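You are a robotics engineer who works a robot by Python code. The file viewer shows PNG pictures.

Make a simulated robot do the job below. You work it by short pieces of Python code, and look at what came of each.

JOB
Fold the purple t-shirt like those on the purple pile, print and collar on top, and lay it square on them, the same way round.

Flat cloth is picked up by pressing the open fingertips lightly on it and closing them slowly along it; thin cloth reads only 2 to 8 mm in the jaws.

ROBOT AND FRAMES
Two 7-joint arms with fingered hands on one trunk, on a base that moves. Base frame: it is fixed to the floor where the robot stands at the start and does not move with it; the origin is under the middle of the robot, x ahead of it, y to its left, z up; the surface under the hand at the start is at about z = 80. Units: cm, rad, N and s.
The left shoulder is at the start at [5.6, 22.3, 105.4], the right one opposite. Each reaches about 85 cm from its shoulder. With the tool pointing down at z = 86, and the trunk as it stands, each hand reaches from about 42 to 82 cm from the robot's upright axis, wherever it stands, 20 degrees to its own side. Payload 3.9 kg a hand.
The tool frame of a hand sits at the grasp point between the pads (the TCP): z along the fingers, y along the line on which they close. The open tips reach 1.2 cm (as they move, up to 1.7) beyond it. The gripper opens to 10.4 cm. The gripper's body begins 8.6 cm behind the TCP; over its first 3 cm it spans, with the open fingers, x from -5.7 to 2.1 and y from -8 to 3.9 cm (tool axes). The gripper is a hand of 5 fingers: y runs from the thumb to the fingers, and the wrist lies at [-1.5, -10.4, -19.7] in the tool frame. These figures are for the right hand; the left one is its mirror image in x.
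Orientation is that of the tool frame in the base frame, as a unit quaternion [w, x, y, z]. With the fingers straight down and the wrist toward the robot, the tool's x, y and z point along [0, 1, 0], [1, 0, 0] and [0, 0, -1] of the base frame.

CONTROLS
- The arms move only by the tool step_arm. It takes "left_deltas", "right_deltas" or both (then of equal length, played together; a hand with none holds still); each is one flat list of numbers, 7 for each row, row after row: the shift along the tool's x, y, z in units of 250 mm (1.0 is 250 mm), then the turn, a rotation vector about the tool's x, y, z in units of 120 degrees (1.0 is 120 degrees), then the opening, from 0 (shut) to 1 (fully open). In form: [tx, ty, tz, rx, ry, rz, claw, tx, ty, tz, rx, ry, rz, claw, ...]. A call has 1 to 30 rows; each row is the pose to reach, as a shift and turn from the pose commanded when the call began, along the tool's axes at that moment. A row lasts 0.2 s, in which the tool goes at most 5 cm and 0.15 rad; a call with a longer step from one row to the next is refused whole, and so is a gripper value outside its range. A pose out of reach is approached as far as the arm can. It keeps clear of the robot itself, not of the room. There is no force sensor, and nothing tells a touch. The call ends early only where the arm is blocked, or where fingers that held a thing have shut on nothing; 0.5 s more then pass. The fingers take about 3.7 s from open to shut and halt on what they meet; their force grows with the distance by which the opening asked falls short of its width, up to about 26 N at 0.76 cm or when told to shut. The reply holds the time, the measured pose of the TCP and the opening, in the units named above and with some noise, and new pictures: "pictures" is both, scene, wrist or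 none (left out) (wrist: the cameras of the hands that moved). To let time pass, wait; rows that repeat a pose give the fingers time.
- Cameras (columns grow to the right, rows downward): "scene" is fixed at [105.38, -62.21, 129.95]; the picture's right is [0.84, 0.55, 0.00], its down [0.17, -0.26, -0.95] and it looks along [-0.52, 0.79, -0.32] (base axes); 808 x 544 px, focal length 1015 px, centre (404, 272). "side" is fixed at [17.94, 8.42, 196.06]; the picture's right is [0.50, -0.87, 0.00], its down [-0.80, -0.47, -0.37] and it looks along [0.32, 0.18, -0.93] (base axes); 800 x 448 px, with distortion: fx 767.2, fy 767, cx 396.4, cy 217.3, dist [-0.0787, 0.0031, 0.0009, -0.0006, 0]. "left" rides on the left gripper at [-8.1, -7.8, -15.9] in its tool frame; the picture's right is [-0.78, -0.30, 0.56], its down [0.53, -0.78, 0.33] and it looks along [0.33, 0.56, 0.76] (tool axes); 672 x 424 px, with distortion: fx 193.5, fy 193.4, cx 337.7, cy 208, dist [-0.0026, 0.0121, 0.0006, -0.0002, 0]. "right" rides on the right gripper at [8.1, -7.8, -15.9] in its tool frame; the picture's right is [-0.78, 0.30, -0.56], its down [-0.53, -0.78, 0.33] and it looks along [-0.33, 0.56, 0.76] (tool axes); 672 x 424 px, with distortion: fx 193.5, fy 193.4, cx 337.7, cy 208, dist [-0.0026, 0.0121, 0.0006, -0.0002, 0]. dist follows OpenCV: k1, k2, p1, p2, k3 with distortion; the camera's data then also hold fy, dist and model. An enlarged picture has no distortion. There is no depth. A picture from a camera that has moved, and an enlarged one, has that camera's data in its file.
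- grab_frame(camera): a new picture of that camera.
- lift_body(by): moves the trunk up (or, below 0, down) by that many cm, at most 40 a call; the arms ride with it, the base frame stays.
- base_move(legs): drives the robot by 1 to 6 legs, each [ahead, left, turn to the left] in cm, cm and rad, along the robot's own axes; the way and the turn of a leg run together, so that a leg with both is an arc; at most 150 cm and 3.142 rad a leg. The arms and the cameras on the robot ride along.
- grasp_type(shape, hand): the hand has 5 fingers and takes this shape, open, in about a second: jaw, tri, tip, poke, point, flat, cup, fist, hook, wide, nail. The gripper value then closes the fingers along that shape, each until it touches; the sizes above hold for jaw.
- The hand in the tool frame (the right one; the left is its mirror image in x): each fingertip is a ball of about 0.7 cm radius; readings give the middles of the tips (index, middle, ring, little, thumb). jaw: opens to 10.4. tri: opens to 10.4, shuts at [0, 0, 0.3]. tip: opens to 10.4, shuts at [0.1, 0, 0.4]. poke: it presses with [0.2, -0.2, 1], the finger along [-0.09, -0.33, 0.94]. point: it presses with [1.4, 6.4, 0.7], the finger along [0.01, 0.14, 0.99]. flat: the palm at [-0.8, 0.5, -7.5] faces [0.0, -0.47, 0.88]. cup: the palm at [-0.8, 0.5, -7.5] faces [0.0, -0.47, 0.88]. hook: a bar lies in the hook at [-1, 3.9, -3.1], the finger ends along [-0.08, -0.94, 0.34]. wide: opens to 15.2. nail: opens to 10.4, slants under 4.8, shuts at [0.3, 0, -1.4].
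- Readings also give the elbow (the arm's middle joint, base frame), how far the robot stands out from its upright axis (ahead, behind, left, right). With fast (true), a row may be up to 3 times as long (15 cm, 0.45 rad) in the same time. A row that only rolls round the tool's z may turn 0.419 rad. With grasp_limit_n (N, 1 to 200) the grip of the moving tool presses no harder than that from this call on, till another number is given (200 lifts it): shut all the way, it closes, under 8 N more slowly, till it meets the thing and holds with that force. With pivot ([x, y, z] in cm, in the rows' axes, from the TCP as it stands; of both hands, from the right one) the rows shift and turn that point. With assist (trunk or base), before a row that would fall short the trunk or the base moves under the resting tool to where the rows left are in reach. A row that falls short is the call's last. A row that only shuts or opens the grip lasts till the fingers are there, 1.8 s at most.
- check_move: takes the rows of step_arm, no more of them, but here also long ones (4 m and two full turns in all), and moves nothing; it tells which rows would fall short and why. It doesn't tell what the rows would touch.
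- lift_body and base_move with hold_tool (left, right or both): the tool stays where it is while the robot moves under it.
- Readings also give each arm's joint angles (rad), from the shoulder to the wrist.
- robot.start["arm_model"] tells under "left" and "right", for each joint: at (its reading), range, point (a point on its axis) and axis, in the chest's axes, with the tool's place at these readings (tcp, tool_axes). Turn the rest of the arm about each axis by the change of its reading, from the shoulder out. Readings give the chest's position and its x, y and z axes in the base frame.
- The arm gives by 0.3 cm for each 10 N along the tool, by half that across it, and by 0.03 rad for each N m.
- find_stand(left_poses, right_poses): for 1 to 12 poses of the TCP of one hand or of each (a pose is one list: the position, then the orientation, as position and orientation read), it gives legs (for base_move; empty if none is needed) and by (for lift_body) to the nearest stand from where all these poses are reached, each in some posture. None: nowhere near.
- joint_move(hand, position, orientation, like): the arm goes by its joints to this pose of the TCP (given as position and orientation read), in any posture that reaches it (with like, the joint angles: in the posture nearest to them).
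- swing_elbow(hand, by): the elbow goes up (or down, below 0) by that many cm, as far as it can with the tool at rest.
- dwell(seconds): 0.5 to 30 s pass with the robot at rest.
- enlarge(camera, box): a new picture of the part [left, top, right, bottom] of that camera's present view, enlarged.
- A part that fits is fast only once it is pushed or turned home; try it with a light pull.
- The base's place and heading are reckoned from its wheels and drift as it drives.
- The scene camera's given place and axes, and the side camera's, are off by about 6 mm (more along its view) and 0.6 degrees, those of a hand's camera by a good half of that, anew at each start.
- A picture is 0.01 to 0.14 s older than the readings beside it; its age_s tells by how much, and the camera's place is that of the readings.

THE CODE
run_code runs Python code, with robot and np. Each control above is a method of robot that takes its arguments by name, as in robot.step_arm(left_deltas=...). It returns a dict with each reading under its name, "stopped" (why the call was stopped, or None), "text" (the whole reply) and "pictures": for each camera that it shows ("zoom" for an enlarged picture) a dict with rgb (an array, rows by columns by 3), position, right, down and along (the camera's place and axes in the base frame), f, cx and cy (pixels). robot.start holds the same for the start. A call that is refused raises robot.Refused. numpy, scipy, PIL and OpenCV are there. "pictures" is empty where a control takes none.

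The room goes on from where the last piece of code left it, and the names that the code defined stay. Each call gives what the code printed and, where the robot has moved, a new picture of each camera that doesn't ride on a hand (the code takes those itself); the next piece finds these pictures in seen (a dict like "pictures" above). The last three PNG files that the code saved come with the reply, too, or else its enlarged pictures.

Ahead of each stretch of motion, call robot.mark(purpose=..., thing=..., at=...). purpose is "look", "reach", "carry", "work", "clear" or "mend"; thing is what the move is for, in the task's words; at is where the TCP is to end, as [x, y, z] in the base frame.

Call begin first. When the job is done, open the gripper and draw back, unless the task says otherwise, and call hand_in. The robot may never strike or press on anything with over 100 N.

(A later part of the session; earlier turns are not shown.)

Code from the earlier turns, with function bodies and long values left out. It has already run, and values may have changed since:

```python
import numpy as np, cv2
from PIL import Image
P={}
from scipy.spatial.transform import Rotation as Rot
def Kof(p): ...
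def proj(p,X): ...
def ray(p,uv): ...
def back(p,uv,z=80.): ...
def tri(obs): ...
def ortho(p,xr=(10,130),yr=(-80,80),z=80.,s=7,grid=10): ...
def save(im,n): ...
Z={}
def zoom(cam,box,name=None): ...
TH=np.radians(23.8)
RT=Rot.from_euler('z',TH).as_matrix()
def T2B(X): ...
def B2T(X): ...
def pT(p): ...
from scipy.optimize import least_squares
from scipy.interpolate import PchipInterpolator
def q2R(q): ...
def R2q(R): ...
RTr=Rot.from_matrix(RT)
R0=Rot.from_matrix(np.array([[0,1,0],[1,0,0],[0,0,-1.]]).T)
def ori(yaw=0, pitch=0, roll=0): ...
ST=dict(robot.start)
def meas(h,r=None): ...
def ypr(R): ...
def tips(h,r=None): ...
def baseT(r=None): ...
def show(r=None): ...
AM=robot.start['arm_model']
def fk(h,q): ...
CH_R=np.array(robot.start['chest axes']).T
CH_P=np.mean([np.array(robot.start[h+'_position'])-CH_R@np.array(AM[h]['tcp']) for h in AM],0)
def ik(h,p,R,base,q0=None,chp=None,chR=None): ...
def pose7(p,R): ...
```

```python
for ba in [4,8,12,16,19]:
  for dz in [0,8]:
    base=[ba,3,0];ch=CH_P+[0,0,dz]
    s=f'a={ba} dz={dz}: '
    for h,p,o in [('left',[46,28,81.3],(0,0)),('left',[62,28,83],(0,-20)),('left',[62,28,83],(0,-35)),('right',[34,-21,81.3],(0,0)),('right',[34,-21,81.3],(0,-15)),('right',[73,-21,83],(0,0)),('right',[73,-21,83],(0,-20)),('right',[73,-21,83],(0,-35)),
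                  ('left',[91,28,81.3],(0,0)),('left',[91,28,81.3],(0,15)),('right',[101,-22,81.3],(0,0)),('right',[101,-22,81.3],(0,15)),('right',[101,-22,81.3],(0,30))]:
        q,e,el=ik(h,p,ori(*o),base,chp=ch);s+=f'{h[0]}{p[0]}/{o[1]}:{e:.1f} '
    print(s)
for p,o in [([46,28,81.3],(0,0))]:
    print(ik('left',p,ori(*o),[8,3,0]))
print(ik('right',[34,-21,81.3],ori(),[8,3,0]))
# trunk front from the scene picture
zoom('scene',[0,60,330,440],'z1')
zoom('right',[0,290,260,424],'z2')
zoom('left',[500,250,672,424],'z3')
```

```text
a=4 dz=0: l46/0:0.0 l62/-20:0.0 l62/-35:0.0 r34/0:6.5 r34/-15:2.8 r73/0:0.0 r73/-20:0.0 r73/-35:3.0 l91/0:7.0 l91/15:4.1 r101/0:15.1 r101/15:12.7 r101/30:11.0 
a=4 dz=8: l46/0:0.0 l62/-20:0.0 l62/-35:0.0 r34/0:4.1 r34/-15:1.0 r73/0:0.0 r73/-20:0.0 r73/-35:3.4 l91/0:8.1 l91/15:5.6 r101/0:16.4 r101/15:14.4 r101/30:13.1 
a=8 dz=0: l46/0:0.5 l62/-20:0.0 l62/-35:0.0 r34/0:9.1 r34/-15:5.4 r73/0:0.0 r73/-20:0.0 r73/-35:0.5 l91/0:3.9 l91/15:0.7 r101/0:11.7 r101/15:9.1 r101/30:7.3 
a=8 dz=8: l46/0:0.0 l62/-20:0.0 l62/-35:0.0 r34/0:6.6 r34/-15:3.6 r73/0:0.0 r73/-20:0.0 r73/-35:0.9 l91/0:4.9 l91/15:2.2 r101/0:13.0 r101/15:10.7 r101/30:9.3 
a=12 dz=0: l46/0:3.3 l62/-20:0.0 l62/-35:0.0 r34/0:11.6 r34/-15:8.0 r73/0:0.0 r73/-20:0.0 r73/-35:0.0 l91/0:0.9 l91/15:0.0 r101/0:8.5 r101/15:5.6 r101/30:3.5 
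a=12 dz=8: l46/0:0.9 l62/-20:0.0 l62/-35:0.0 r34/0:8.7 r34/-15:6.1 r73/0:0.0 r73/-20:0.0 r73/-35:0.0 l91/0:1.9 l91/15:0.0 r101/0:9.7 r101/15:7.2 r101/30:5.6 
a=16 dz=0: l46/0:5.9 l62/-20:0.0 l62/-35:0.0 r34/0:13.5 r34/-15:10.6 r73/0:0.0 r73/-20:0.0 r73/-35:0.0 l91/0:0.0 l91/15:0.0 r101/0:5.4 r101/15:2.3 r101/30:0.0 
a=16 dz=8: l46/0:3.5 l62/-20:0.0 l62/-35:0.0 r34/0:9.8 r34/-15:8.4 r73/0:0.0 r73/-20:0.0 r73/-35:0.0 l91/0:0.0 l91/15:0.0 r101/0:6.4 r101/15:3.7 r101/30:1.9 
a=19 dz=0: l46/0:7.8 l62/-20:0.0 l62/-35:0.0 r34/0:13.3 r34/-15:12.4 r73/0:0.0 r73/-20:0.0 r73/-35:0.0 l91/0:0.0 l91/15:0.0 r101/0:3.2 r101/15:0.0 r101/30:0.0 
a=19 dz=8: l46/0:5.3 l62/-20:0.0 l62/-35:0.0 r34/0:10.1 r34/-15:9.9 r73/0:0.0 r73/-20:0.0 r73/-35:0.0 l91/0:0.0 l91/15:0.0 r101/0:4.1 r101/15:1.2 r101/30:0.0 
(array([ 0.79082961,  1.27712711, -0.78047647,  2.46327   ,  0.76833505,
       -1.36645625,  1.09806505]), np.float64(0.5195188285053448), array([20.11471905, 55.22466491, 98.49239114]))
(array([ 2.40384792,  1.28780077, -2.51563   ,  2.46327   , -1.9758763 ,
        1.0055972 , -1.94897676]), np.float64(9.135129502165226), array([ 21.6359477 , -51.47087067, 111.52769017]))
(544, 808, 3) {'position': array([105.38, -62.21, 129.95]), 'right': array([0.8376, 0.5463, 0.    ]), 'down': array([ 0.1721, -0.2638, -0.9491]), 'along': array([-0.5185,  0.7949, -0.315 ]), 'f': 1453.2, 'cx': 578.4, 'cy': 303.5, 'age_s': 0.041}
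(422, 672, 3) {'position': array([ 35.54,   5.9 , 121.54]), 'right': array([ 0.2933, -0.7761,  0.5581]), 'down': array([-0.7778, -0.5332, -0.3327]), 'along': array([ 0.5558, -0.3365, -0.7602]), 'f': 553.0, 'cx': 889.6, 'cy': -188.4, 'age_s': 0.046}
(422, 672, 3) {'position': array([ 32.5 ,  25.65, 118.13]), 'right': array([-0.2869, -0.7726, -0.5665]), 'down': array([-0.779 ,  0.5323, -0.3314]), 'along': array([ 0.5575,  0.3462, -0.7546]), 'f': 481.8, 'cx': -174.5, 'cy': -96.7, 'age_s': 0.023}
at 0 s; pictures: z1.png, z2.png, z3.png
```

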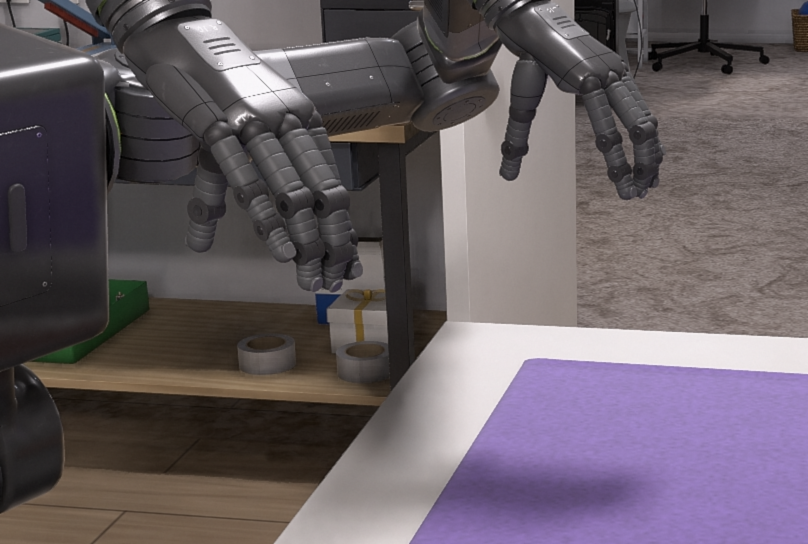

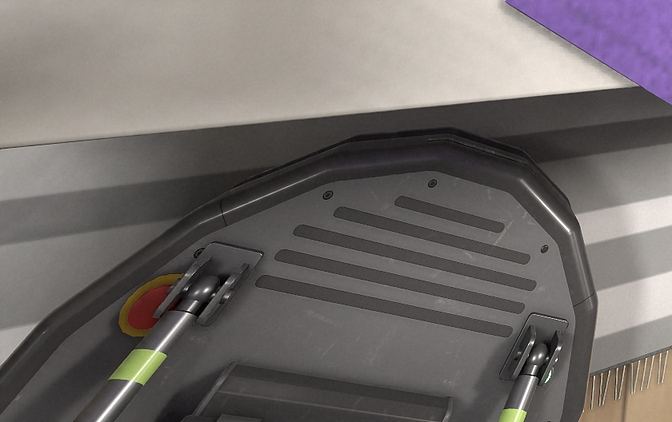

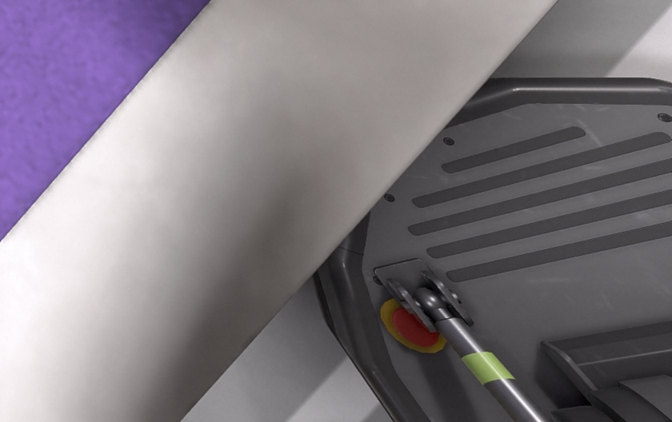

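```python
for base in [[-6,3,0],[-4,3,0],[-2,3,0],[-4,8,0],[-2,8,0],[0,10,0],[0,14,0],[0,10,-8]]:
  for dz in [0,10]:
    ch=CH_P+[0,0,dz]
    s=f'{base} dz={dz}: '
    for h,p,o in [('left',[46,28,81.3],(0,0)),('left',[60,28,83],(0,-30)),('left',[62,28,83],(0,-45)),('right',[35.5,-21,81.3],(0,0)),('right',[35.5,-21,81.3],(10,0)),('right',[35.5,-21,81.3],(-20,0)),('right',[70,-21,83],(0,0)),('right',[70,-21,83],(0,-20)),('right',[70,-21,83],(0,-35))]:
        q0=None if h=='left' else [1.2,1.2,-.7,2.2,-1.,1.5,-.9]
        q,e,el=ik(h,p,ori(*o),base,chp=ch,q0=q0);s+=f'{h[0]}{p[0]}/{o}:{e:.1f} '
    print(s)
```

```text
[-6, 3, 0] dz=0: l46/(0, 0):0.0 l60/(0, -30):0.0 l62/(0, -45):4.8 r35.5/(0, 0):0.0 r35.5/(10, 0):0.0 r35.5/(-20, 0):0.0 r70/(0, 0):0.0 r70/(0, -20):3.8 r70/(0, -35):7.5 
[-6, 3, 0] dz=10: l46/(0, 0):0.0 l60/(0, -30):0.2 l62/(0, -45):5.4 r35.5/(0, 0):0.0 r35.5/(10, 0):0.0 r35.5/(-20, 0):0.0 r70/(0, 0):0.0 r70/(0, -20):4.4 r70/(0, -35):8.1 
[-4, 3, 0] dz=0: l46/(0, 0):0.0 l60/(0, -30):0.0 l62/(0, -45):3.4 r35.5/(0, 0):0.0 r35.5/(10, 0):0.0 r35.5/(-20, 0):0.0 r70/(0, 0):0.0 r70/(0, -20):2.5 r70/(0, -35):6.2 
[-4, 3, 0] dz=10: l46/(0, 0):0.0 l60/(0, -30):0.0 l62/(0, -45):4.1 r35.5/(0, 0):0.0 r35.5/(10, 0):0.0 r35.5/(-20, 0):0.0 r70/(0, 0):0.0 r70/(0, -20):3.1 r70/(0, -35):6.8 
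[-2, 3, 0] dz=0: l46/(0, 0):0.0 l60/(0, -30):0.0 l62/(0, -45):2.1 r35.5/(0, 0):1.2 r35.5/(10, 0):0.7 r35.5/(-20, 0):1.2 r70/(0, 0):0.0 r70/(0, -20):1.2 r70/(0, -35):4.9 
[-2, 3, 0] dz=10: l46/(0, 0):0.0 l60/(0, -30):0.0 l62/(0, -45):2.8 r35.5/(0, 0):0.0 r35.5/(10, 0):0.0 r35.5/(-20, 0):0.0 r70/(0, 0):0.0 r70/(0, -20):1.8 r70/(0, -35):5.5 
[-4, 8, 0] dz=0: l46/(0, 0):0.0 l60/(0, -30):0.0 l62/(0, -45):3.3 r35.5/(0, 0):0.0 r35.5/(10, 0):0.0 r35.5/(-20, 0):0.0 r70/(0, 0):0.0 r70/(0, -20):3.0 r70/(0, -35):6.7 
[-4, 8, 0] dz=10: l46/(0, 0):0.0 l60/(0, -30):0.0 l62/(0, -45):4.0 r35.5/(0, 0):0.0 r35.5/(10, 0):0.0 r35.5/(-20, 0):0.0 r70/(0, 0):0.0 r70/(0, -20):3.6 r70/(0, -35):7.2 
[-2, 8, 0] dz=0: l46/(0, 0):0.0 l60/(0, -30):0.0 l62/(0, -45):2.0 r35.5/(0, 0):0.5 r35.5/(10, 0):0.0 r35.5/(-20, 0):1.0 r70/(0, 0):0.0 r70/(0, -20):1.8 r70/(0, -35):5.4 
[-2, 8, 0] dz=10: l46/(0, 0):0.0 l60/(0, -30):0.0 l62/(0, -45):2.6 r35.5/(0, 0):0.0 r35.5/(10, 0):0.0 r35.5/(-20, 0):0.0 r70/(0, 0):0.0 r70/(0, -20):2.3 r70/(0, -35):6.0 
[0, 10, 0] dz=0: l46/(0, 0):0.0 l60/(0, -30):0.0 l62/(0, -45):0.6 r35.5/(0, 0):1.3 r35.5/(10, 0):0.5 r35.5/(-20, 0):2.2 r70/(0, 0):0.0 r70/(0, -20):1.0 r70/(0, -35):4.5 
[0, 10, 0] dz=10: l46/(0, 0):0.0 l60/(0, -30):0.0 l62/(0, -45):1.3 r35.5/(0, 0):0.0 r35.5/(10, 0):0.0 r35.5/(-20, 0):0.1 r70/(0, 0):0.0 r70/(0, -20):1.5 r70/(0, -35):5.0 
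[0, 14, 0] dz=0: l46/(0, 0):0.0 l60/(0, -30):0.0 l62/(0, -45):0.8 r35.5/(0, 0):0.0 r35.5/(10, 0):0.0 r35.5/(-20, 0):1.2 r70/(0, 0):0.0 r70/(0, -20):1.9 r70/(0, -35):5.3 
[0, 14, 0] dz=10: l46/(0, 0):0.0 l60/(0, -30):0.0 l62/(0, -45):1.5 r35.5/(0, 0):0.0 r35.5/(10, 0):0.0 r35.5/(-20, 0):0.0 r70/(0, 0):0.0 r70/(0, -20):2.3 r70/(0, -35):5.7 
[0, 10, -8] dz=0: l46/(0, 0):0.0 l60/(0, -30):0.0 l62/(0, -45):0.0 r35.5/(0, 0):0.0 r35.5/(10, 0):0.0 r35.5/(-20, 0):0.0 r70/(0, 0):0.0 r70/(0, -20):2.8 r70/(0, -35):6.5 
[0, 10, -8] dz=10: l46/(0, 0):0.0 l60/(0, -30):0.0 l62/(0, -45):0.0 r35.5/(0, 0):0.0 r35.5/(10, 0):0.0 r35.5/(-20, 0):0.0 r70/(0, 0):0.0 r70/(0, -20):3.4 r70/(0, -35):7.0
at 0 s; pictures: none, as the robot has not moved
```

```python
CMD={}
def sync(r,keep_open=True):
    global ST
    ST=r
    for h in ['left','right']:
        p,R=meas(h,r);o=CMD[h][2] if h in CMD and keep_open else r[h+'_gripper_width']
        CMD[h]=(p,R,o)
sync(ST,False)
def rows_for(h,seq):
    p0,Ra,_=CMD[h];out=[]
    for p,R,o in seq:
        out+=list(Ra.inv().apply(np.array(p)-p0)/25.)+list((Ra.inv()*R).as_rotvec()/np.radians(120))+[float(np.clip(o/10.4,0,1))]
    return [float(x) for x in out]
def path(h,wps,n,ts=None,ease=True):
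    # wps: (pos,(yaw,pitch,roll),opening); smooth from the commanded pose
    p0,Ra,o0=CMD[h]
    A=np.array([np.r_[p0,ypr(Ra),o0]]+[np.r_[p,o,w] for p,o,w in wps],float)
    if ts is None:
        d=np.maximum(np.linalg.norm(np.diff(A[:,:3],axis=0),axis=1),np.linalg.norm(np.diff(A[:,3:6],axis=0),axis=1)*.5)+1e-3
        ts=np.cumsum(d)/d.sum()
    f=PchipInterpolator(np.r_[0,ts],A)
    u=np.arange(1,n+1)/n
    if ease: u=.45*u+.55*(3*u**2-2*u**3)
    return [(a[:3],ori(*a[3:6]),a[6]) for a in f(u)]
def steps(h,seq):
    pp,Rp,op=CMD[h];m=[0,0,0]
    for p,R,o in seq:
        m=np.maximum(m,[np.linalg.norm(p-pp),(Rp.inv()*R).magnitude(),abs(o-op)]);pp,Rp,op=p,R,o
    return np.round(m,2)
def chk(L=None,R=None):
    kw={}
    if L: kw['left_deltas']=rows_for('left',L);print('L steps',steps('left',L))
    if R: kw['right_deltas']=rows_for('right',R);print('R steps',steps('right',R))
    r=robot.check_move(**kw);print(r['text']);return r
def go(L=None,R=None,**k):
    global ST
    kw=dict(k)
    if L: kw['left_deltas']=rows_for('left',L)
    if R: kw['right_deltas']=rows_for('right',R)
    r=robot.step_arm(**kw);ST=r
    for h,s in (('left',L),('right',R)):
        if s:
            CMD[h]=(np.array(s[-1][0],float),s[-1][1],s[-1][2])
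            e=meas(h)[0]-CMD[h][0];print(h,'err',e.round(2),'ang',np.degrees((CMD[h][1].inv()*meas(h)[1]).as_rotvec()).round(1))
    if r['stopped']: print('STOPPED',r['text']);sync(r)
    show();return r
def leg_to(tgt,frm=None):
    b=baseT() if frm is None else np.array(frm,float);th=np.radians(tgt[2]-b[2])
    d=Rot.from_euler('z',-b[2],degrees=True).apply([tgt[0]-b[0],tgt[1]-b[1],0])[:2]
    if abs(th)>1e-4:
        V=np.array([[np.sin(th),-(1-np.cos(th))],[1-np.cos(th),np.sin(th)]])/th;d=np.linalg.solve(V,d)
    return [float(d[0]),float(d[1]),float(th)]
def mark(purpose,thing,at): robot.mark(purpose=purpose,thing=thing,at=[float(x) for x in T2B(at)])
def snap(c): return pT(robot.grab_frame(camera=c)['pictures'][c])
H={'start':{c:pT(P[c]) for c in P}}
mark('reach','near side of the purple t-shirt',[35.5,-21,86])
r=robot.base_move(legs=[leg_to([-3,6,0])]);sync(r);show()
H['b1']={c:snap(c) for c in ['left','right','side','scene']}
L=path('left',[([46.3,28.5,87],(0,0,0),3.4)],14);R=path('right',[([36,-21,87],(5,0,0),3.4)],14)
chk(L,R)
```

```text
t 2.3 stopped None base [-2.9  5.9  0.1] trunk [-17.8, 21.3] chest [ -3.5   6.1 106.3]
left [ 37.35  40.35 102.1 ] [0.5 0.3 0.6] w 10.37 elbow [ 12.  60. 104.] q [ 1.44  1.32 -0.65  2.15  1.4  -1.7   0.72]
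right [ 40.46   3.79 105.56] [-0.2  0.1 -0.2] w 10.37 elbow [ 30. -28. 120.] q [ 2.21  0.41 -1.47  1.9  -1.69  1.66 -1.66]
L steps [1.92 0.   0.63]
R steps [2.84 0.01 0.63]
every row is in reach
left fingertips at the last pose, as now bent (base frame): [[36.5, 46.5, 86.5], [35.9, 48.1, 86.4], [35.4, 49.6, 86.8], [34.5, 51.0, 88.7], [25.6, 42.4, 86.6]]
right fingertips at the last pose, as now bent (base frame): [[46.5, -1.4, 86.6], [47.4, -2.9, 86.5], [48.2, -4.3, 86.9], [48.8, -5.8, 88.8], [36.5, -7.6, 86.6]]
at 2 s; pictures: scene, side
```

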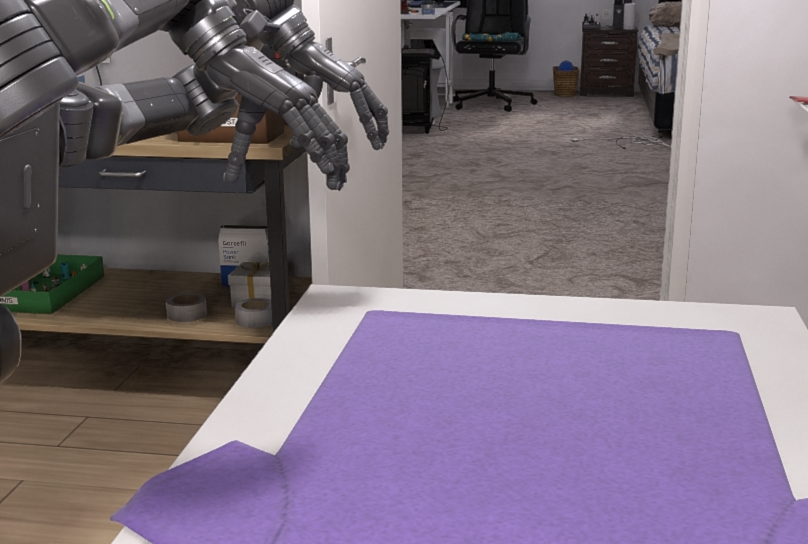

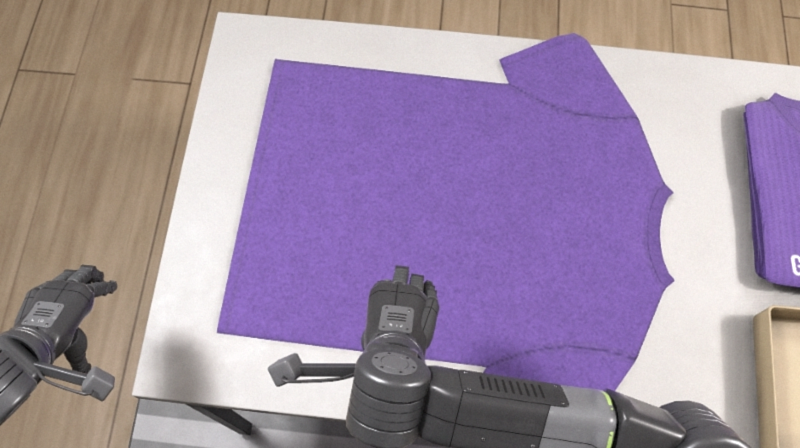

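```python
L=path('left',[([46.3,28.5,84.5],(0,0,0),3.6)],14);R=path('right',[([36,-21,84.5],(5,0,0),3.6)],14)
mark('reach','near side of the purple t-shirt',[36,-21,84.5])
go(L,R)
H['h1']={c:snap(c) for c in ['left','right','side','scene']};H['h1']['st']=ST
for h in ['left','right']:
    print(ST[h+'_fingertips']);print(tips(h).round(2))
    Image.fromarray(H['h1'][h]['rgb']).resize((1344,848),Image.LANCZOS).save(h+'.png')
```

```text
left err [ 0.13 -0.02 -0.2 ] ang [0.2 0.3 0.1]
right err [ 0.24 -0.15 -0.18] ang [-0.3 -0.1  0.1]
t 6.2 stopped None base [-2.9  5.9  0.1] trunk [-17.8, 21.3] chest [ -3.6   6.  106.4]
left [46.43 28.48 84.3 ] [-0.1 -0.2  0.3] w 3.51 elbow [21. 54. 95.] q [ 1.16  0.92 -0.95  2.07  0.82 -1.5   0.95]
right [ 36.24 -21.15  84.32] [ 4.9  0.3 -0.1] w 3.43 elbow [ 11. -48. 106.] q [ 1.78  1.39 -1.72  2.41 -2.19  1.15 -2.06]
[[-0.57, 2.53, 0.47], [1.12, 2.47, 0.38], [2.7, 2.58, 0.02], [4.18, 2.82, -1.17], [0.02, -2.61, 0.33]]
[[48.96 27.9  83.82]
 [48.9  29.59 83.92]
 [49.02 31.17 84.29]
 [49.26 32.64 85.48]
 [43.82 28.5  83.98]]
[[0.57, 2.49, 0.45], [-1.04, 2.45, 0.39], [-2.71, 2.6, -0.02], [-4.29, 2.83, -1.26], [0.0, -2.67, 0.27]]
[[ 38.67 -20.37  83.88]
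 [ 38.77 -21.98  83.94]
 [ 39.06 -23.63  84.36]
 [ 39.41 -25.19  85.6 ]
 [ 33.58 -21.38  84.04]]
at 6 s; pictures: scene, side, left.png, right.png
```

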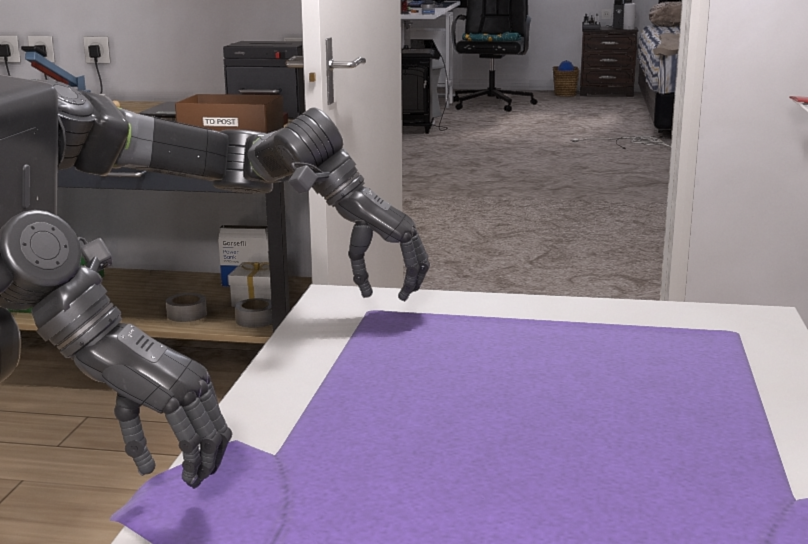

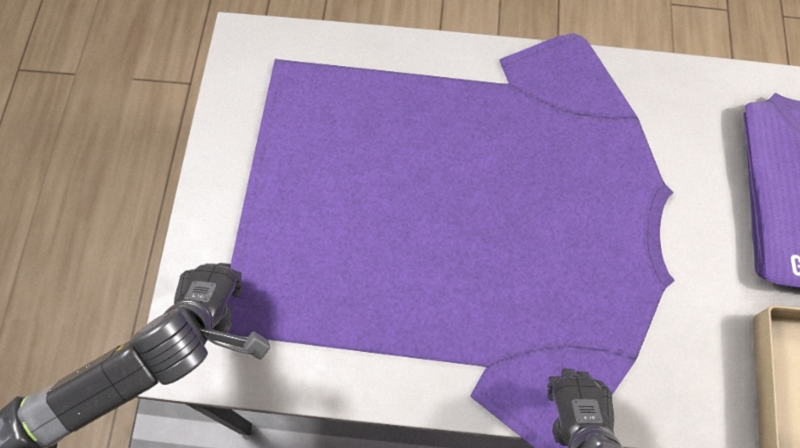

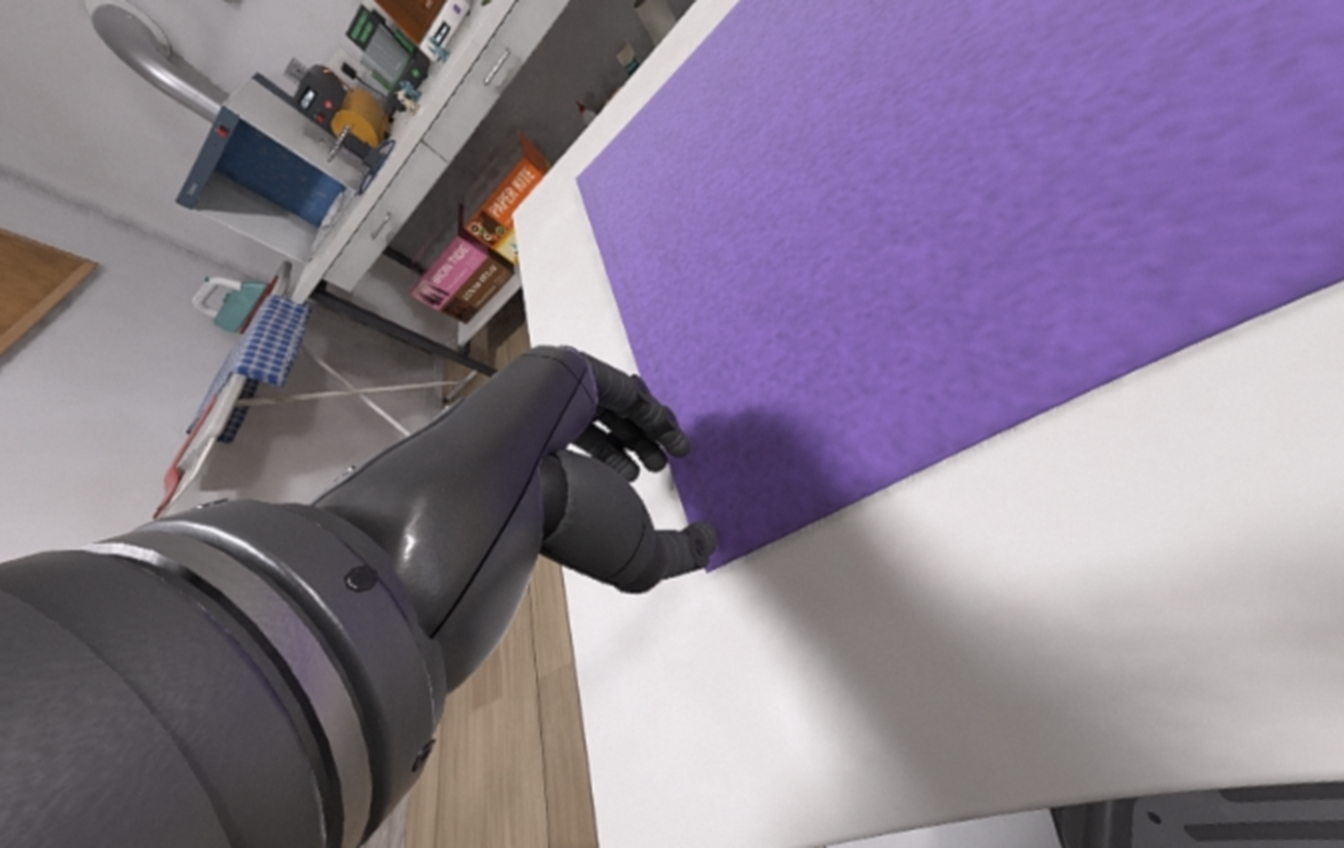

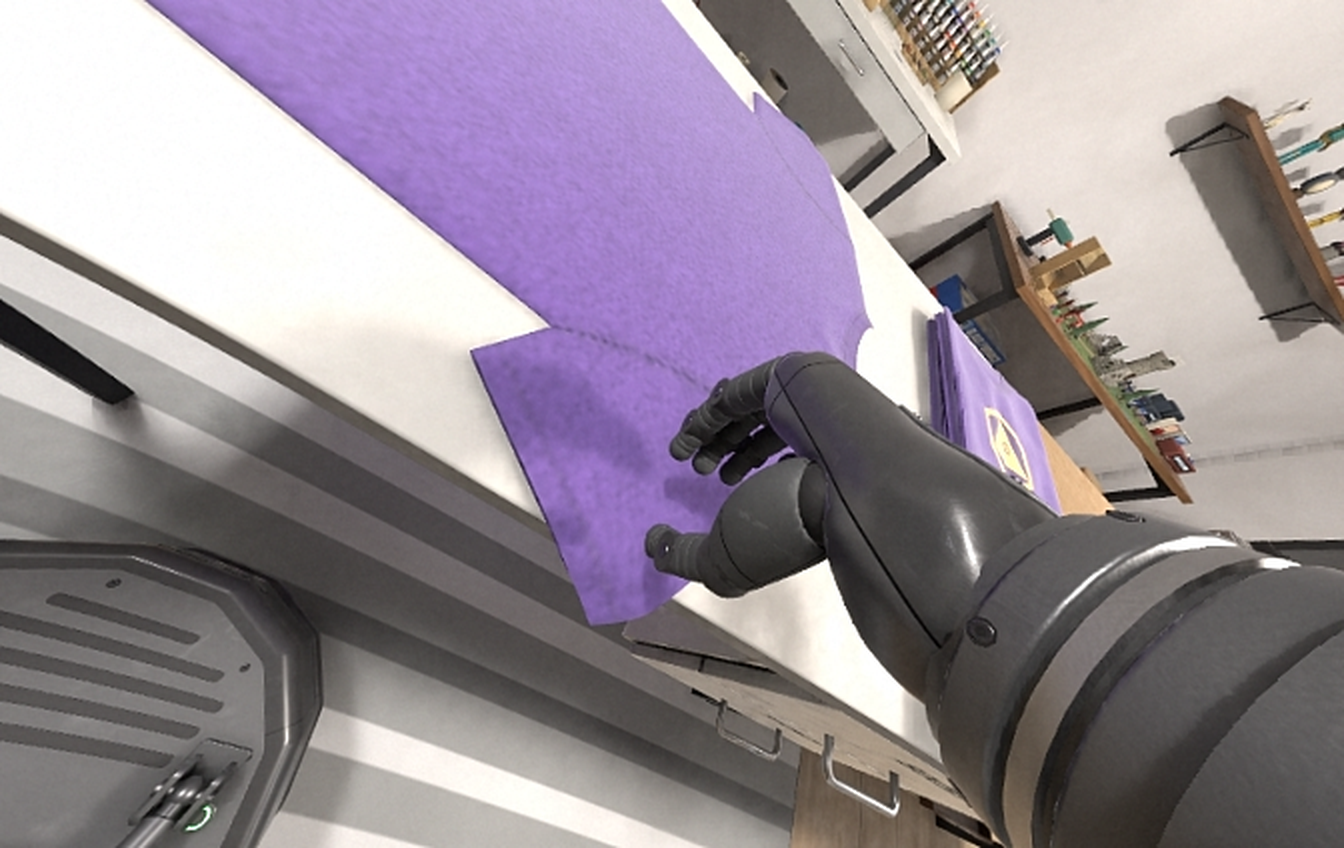

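```python
for h in ['left','right']:
    Image.fromarray(H['b1'][h]['rgb']).resize((1344,848),Image.LANCZOS).save(h+'.png')
a=ortho(H['h1']['left'],(28,60),(12,46),z=80.2,s=20,grid=2);b=ortho(H['h1']['right'],(24,56),(-36,-2),z=80.2,s=20,grid=2)
save(np.hstack([a,b]),'o.png')
```

```text
at 6 s; pictures: left.png, right.png, o.png
```

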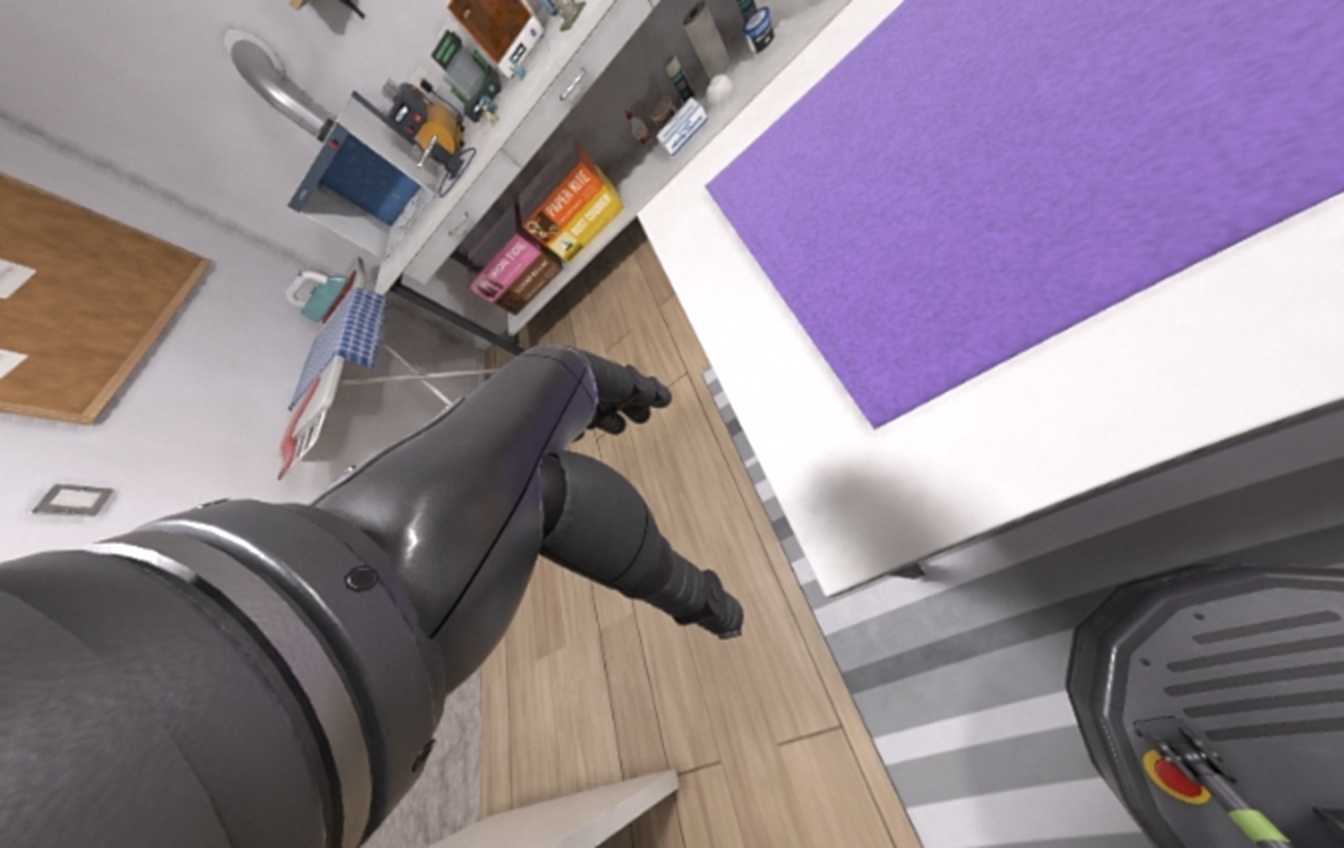

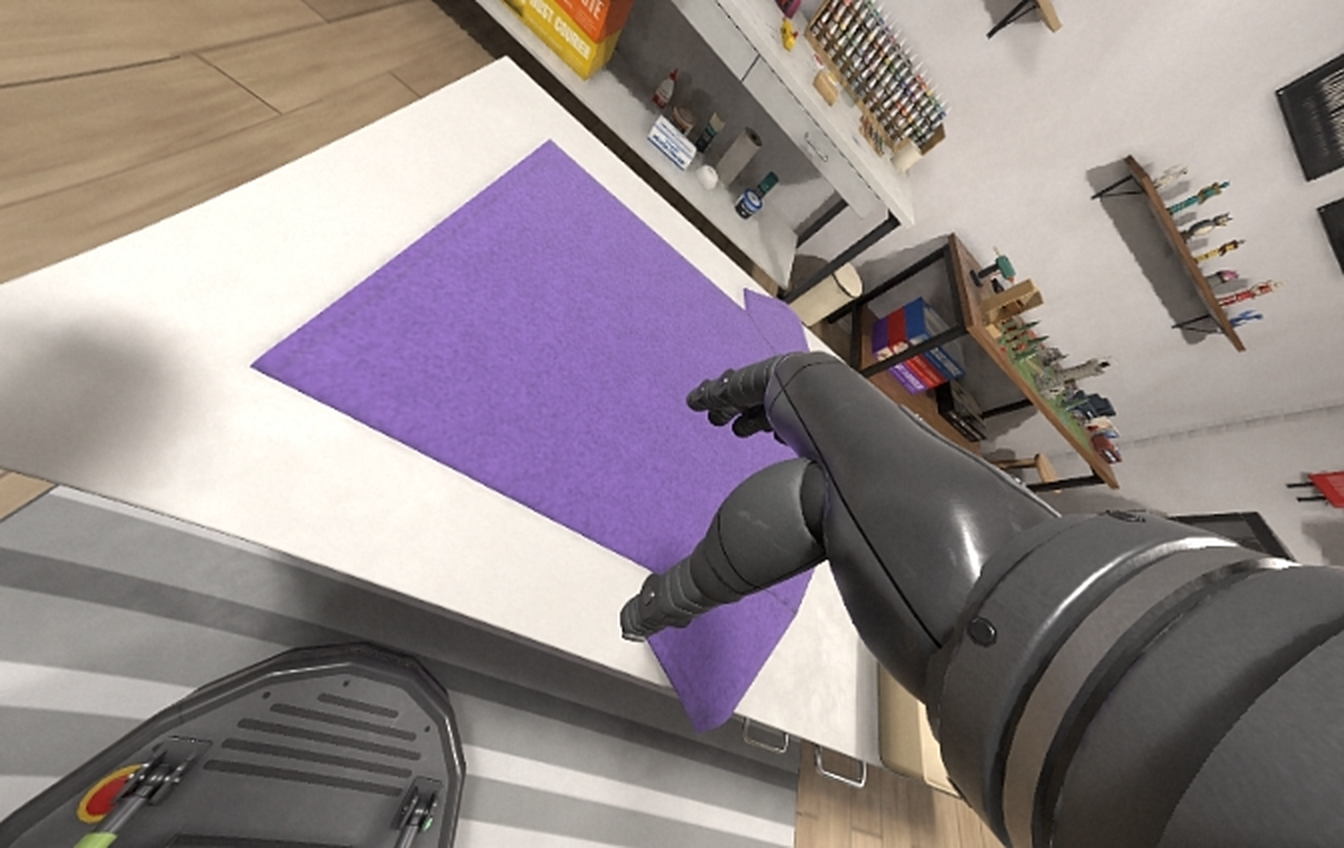

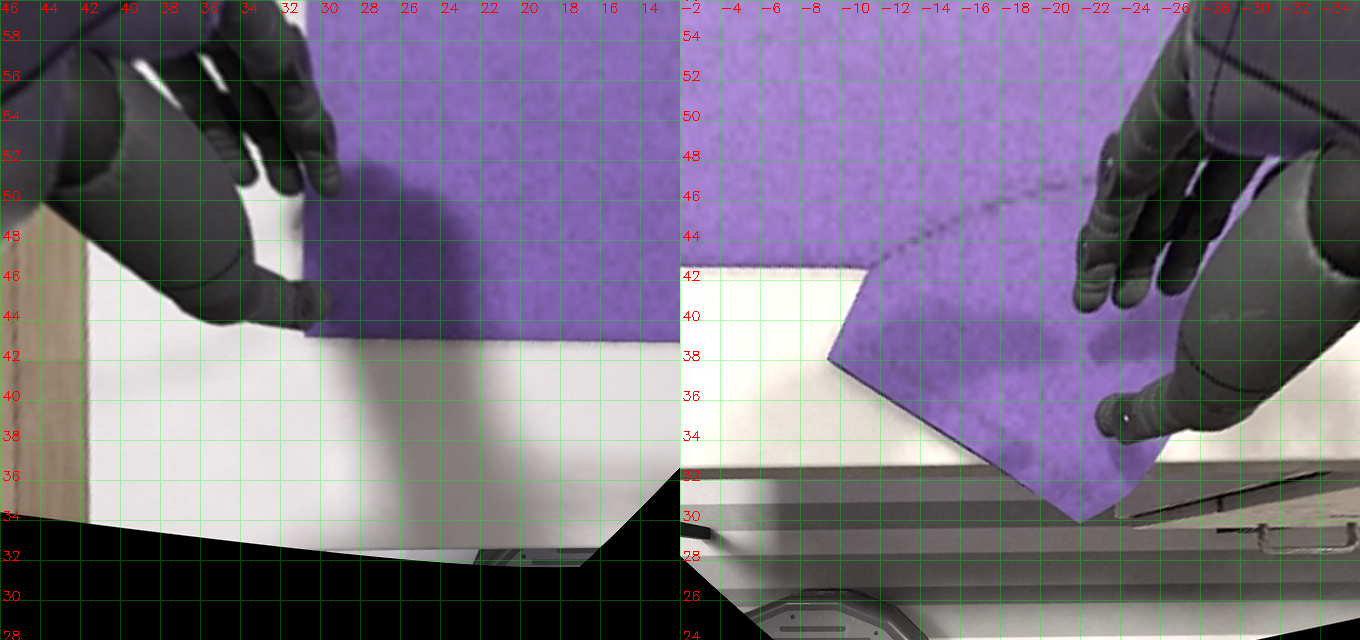

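```python
def h2(u,v): return (u/2-.25,v/2-.25)
OBS={
'hem_near':[('start','side',(217.5,332.5)),('start','left',h2(767,744)),('b1','left',h2(875,429)),('b1','right',h2(251,366)),('h1','left',h2(707,572))],
'hem_far':[('start','side',(275,59)),('b1','left',h2(706,186)),('b1','right',h2(550,139)),('h1','left',h2(577,179))],
'tfl':[('start','side',(218,13)),('start','scene',(795,307)),('b1','left',h2(637,217)),('b1','right',h2(507,55)),('h1','left',h2(513,217))],
'tnl':[('start','side',(135,396)),('start','scene',(313,284.5)),('b1','left',h2(827,596))],
'arm_near':[('start','side',(486,367)),('start','left',h2(1126,343)),('start','right',h2(439,495)),('h1','right',h2(551,327)),('start','scene',(276,456))],
'cuff_near':[('start','side',(471,396)),('start','left',h2(1204,392)),('start','right',h2(407,550)),('h1','right',h2(471,350)),('start','scene',(237,440))],
'arm_far':[('start','side',(509,84)),('start','right',h2(509,140)),('h1','right',h2(752,112)),('start','scene',(796,500)),('start','left',h2(699,225)),('b1','right',h2(746,311))],
'cuff_far':[('start','side',(500,59)),('start','right',h2(499,110)),('h1','right',h2(755,91)),('b1','right',h2(745,288)),('start','left',h2(679,226))],
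'col_far':[('start','side',(674,193)),('start','right',h2(684,308)),('start','left',h2(938,42)),('h1','right',h2(873,327))],
'col_near':[('start','side',(674,284)),('start','left',h2(1115,11))],
'tip_near':[('start','right',h2(551,635)),('b1','right',h2(700,732)),('h1','right',h2(590,626)),('start','scene',(110,518))],
}
CAMS=['left','right','side','scene']
def corr(p,x):
    K,d,R,c=Kof(p);q=dict(p);q['position']=c+R.T@x[:3];R2=Rot.from_rotvec(np.radians(x[3:6])).as_matrix()@R
    q['right'],q['down'],q['along']=R2;return q
tl,tr=tips('left',H['h1']['st']),tips('right',H['h1']['st'])
KN=[('h1','scene',tl[4],(367,291.5)),('h1','scene',tl[0],(404.5,295)),('h1','scene',tr[4],(146,467)),
    ('h1','left',tl[0],h2(678,445)),('h1','left',tl[1],h2(655,459)),('h1','right',tr[0],h2(681,449)),('h1','right',tr[1],h2(703,462))]
names=list(OBS)
X0=np.array([tri([(H[a][c],uv) for a,c,uv in OBS[n]])[0] for n in names])
def res(x):
    cx=x[:24].reshape(4,6);X=x[24:].reshape(-1,3);r=[]
    for i,n in enumerate(names):
        for a,c,uv in OBS[n]:
            r+=list((proj(corr(H[a][c],cx[CAMS.index(c)]),X[i])[0]-uv)/(0.7 if c in('left','right') else 1.0))
    for a,c,Xk,uv in KN: r+=list((proj(corr(H[a][c],cx[CAMS.index(c)]),Xk)[0]-uv)/2.)
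    r+=list((cx/np.array([.3,.3,.6,.6])[:,None]).ravel())
    r.append((X[2,2]-X[3,2])/.05)
    for i in [0,1,4,5,6,7]: r.append((X[i,2]-X[2,2]-.25)/.15)
    return np.array(r)
s=least_squares(res,np.r_[np.zeros(24),X0.ravel()],loss='soft_l1')
CX=dict(zip(CAMS,s.x[:24].reshape(4,6)));PT=dict(zip(names,s.x[24:].reshape(-1,3)))
for k,v in CX.items():print(k,v.round(2))
for k,v in PT.items():print(k,v.round(2))
print(np.sqrt((s.fun**2).mean()),np.abs(s.fun).max())
cov=np.linalg.inv(s.jac.T@s.jac);print('sd z',np.sqrt(cov[24+8,24+8]))
def cs(c): return corr(snap(c),CX[c])
def C(k,c): return corr(H[k][c],CX[c])
for n,o in {'handle up':[('b1',(863,786)),('h1',(896,816))],'handle up2':[('b1',(818,768)),('h1',(828,782))],'handle low':[('b1',(786,752)),('h1',(778,760))]}.items():
    print(n,tri([(C(a,'right'),h2(*uv)) for a,uv in o]))
print('cab corner floor',back(C('h1','right'),[h2(624,643)],1.),'base front',back(C('h1','right'),[h2(322,650),h2(300,600),h2(180,545)],22))
```

```text
left [ 0.1  -0.15 -0.24 -0.32  0.12 -0.06]
right [-0.27 -0.23 -0.24  0.    0.23 -0.35]
side [-0.02 -0.22  0.06  0.18 -0.07  0.07]
scene [ 0.44 -0.22  0.75  0.04  0.8  -0.21]
hem_near [43.34 30.59 80.17]
hem_far [93.02 29.98 80.16]
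tfl [102.01  42.37  79.9 ]
tnl [32.44 41.55 79.9 ]
arm_near [ 42.6  -10.88  80.08]
cuff_near [38.03 -8.87 80.32]
arm_far [ 92.58 -11.37  80.11]
cuff_far [97.44 -9.7  80.27]
col_far [ 74.81 -40.02  80.23]
col_near [ 59.32 -39.71  80.22]
tip_near [ 29.91 -22.18  78.55]
0.7029118766267454 3.2927407308867327
sd z 0.17004556807334123
handle up (array([ 29.76884139, -73.61450772,  63.556601  ]), [array([0.1, 0.1]), array([-0.1, -0.2])])
handle up2 (array([ 29.71067259, -67.16751963,  59.07498122]), [array([0.4, 0.3]), array([-0.6, -0.5])])
handle low (array([ 29.83059992, -73.68291519,  45.37231405]), [array([-0.1,  0. ]), array([0.1, 0. ])])
cab corner floor [[ 38.38526981 -64.26302369   1.        ]] base front [[ 18.58043384 -11.05591587  22.        ]
 [ 22.4093784   -4.64877819  22.        ]
 [ 22.9826476    9.90452126  22.        ]]
at 6 s; pictures: none, as the robot has not moved
```

```python
mark('reach','near side of the purple t-shirt',[36,-21,81.1])
L=path('left',[([46.35,28.3,81.1],(0,1.5,0),3.6)],5);R=path('right',[([35.9,-21,81.1],(5,1.2,0),3.6)],5)
go(L,R)
for h in ['left','right']:
    print(ST[h+'_fingertips']);print(tips(h).round(2))
def hz(name='hz.png',boxes=dict(left=[290,180,440,310],right=[250,180,400,310])):
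    ims=[robot.enlarge(camera=h,box=b)['pictures']['zoom']['rgb'] for h,b in boxes.items()]
    m=min(i.shape[0] for i in ims);save(np.hstack([i[:m] for i in ims]),name)
hz()
save(robot.enlarge(camera='scene',box=[90,420,270,544])['pictures']['zoom']['rgb'],'z1.png')
save(robot.enlarge(camera='scene',box=[320,250,470,350])['pictures']['zoom']['rgb'],'z2.png')
```

```text
left err [ 0.1  -0.06  0.21] ang [0.  0.  0.1]
right err [ 0.29 -0.11  0.26] ang [-0.3 -0.1  0.1]
t 7.7 stopped None base [-2.9  5.9  0.1] trunk [-17.8, 21.3] chest [ -3.7   6.  106.4]
left [46.45 28.24 81.31] [-0.1  1.5  0. ] w 3.59 elbow [20. 54. 94.] q [ 1.1   0.94 -1.    2.07  0.73 -1.41  0.98]
right [ 36.19 -21.11  81.36] [ 4.9  1.5 -0. ] w 3.48 elbow [ 11. -48. 105.] q [ 1.7   1.39 -1.77  2.4  -2.33  1.08 -2.  ]
[[-0.57, 2.53, 0.47], [1.12, 2.47, 0.38], [2.7, 2.58, 0.02], [4.18, 2.82, -1.17], [0.02, -2.61, 0.33]]
[[48.99 27.66 80.91]
 [48.93 29.35 80.99]
 [49.03 30.93 81.36]
 [49.24 32.41 82.55]
 [43.84 28.26 80.91]]
[[0.57, 2.49, 0.45], [-1.04, 2.45, 0.39], [-2.71, 2.6, -0.02], [-4.29, 2.83, -1.26], [0.0, -2.67, 0.27]]
[[ 38.63 -20.33  80.97]
 [ 38.73 -21.94  81.03]
 [ 39.01 -23.59  81.45]
 [ 39.34 -25.15  82.7 ]
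 [ 33.54 -21.33  81.02]]
at 8 s; pictures: scene, side, hz.png, z1.png, z2.png
```

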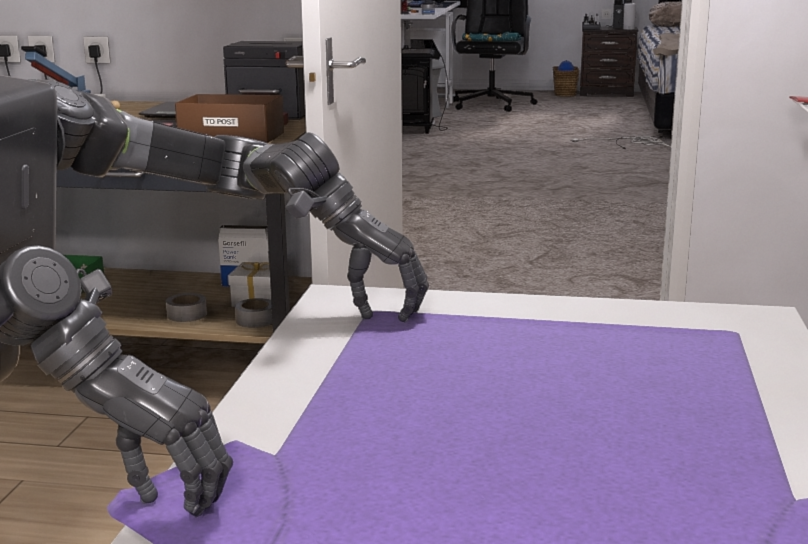

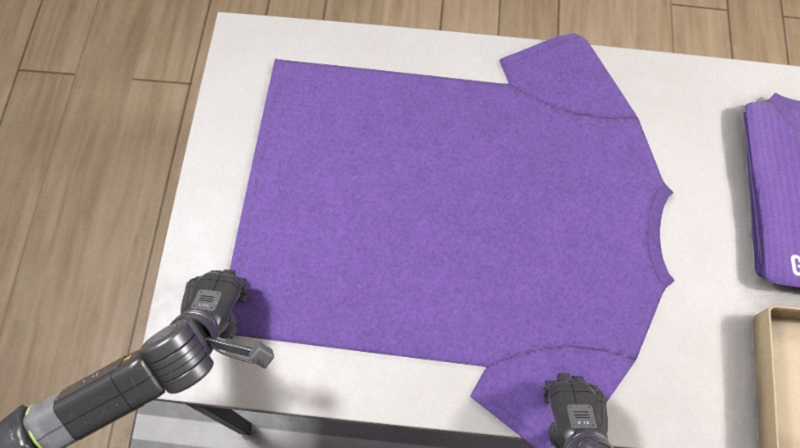

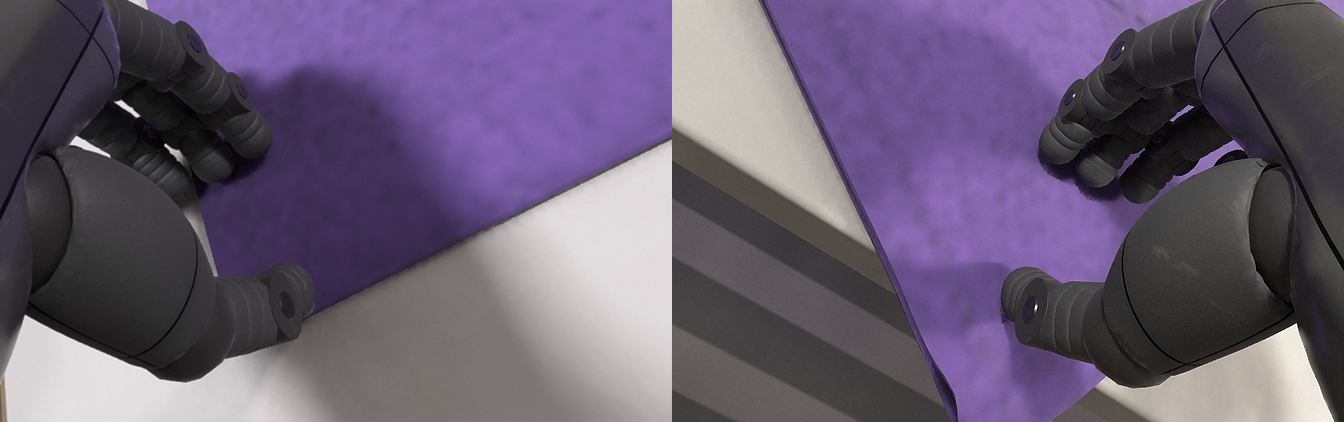

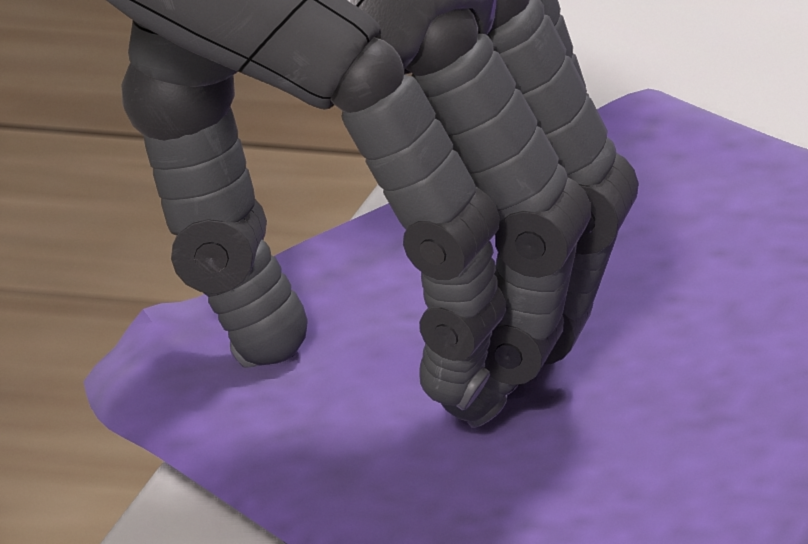

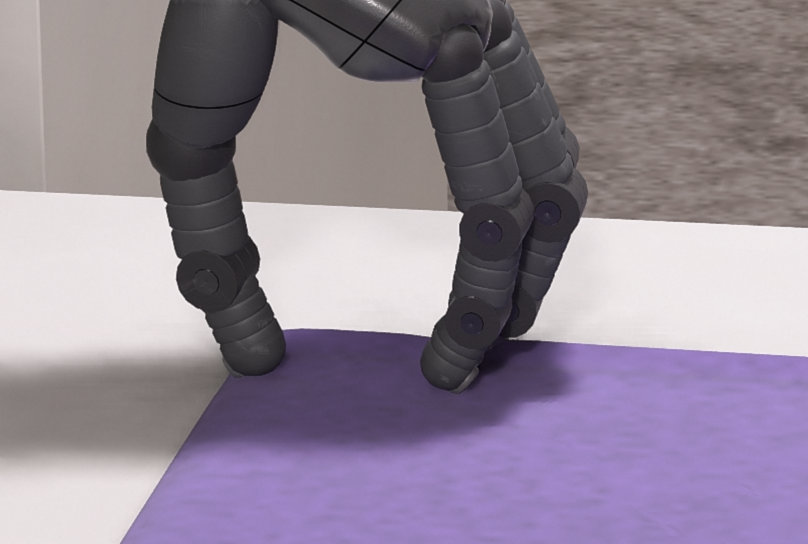

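```python
def shift(h,d,n,o=None):
    p,R,o0=CMD[h];o=o0 if o is None else o
    return [(p+np.array(d)*(i+1)/n,R,o0+(o-o0)*(i+1)/n) for i in range(n)]
go(shift('left',[0,0,-.35],1),shift('right',[0,0,-.38],1))
for h in ['left','right']:
    print(ST[h+'_fingertips']);print(tips(h)[:,2].round(2))
```

```text
left err [ 0.08 -0.09  0.53] ang [-0.1 -0.1  0.1]
right err [ 0.28 -0.11  0.58] ang [-0.3 -0.1  0.1]
t 8.2 stopped None base [-2.9  5.9  0.1] trunk [-17.8, 21.3] chest [ -3.8   6.  106.4]
left [46.43 28.21 81.28] [-0.1  1.6 -0.1] w 3.64 elbow [20. 54. 94.] q [ 1.1   0.93 -1.    2.07  0.73 -1.4   0.98]
right [ 36.18 -21.11  81.3 ] [ 4.9  1.5 -0. ] w 3.64 elbow [ 11. -48. 105.] q [ 1.69  1.38 -1.77  2.4  -2.34  1.08 -2.  ]
[[-0.57, 2.53, 0.47], [1.28, 2.58, 0.43], [2.7, 2.58, 0.02], [4.18, 2.82, -1.17], [0.02, -2.61, 0.33]]
[80.88 80.92 81.33 82.52 80.88]
[[0.57, 2.49, 0.45], [-1.04, 2.45, 0.39], [-2.71, 2.6, -0.02], [-4.29, 2.83, -1.26], [0.0, -2.67, 0.27]]
[80.91 80.97 81.39 82.64 80.96]
at 8 s; pictures: scene, side
```

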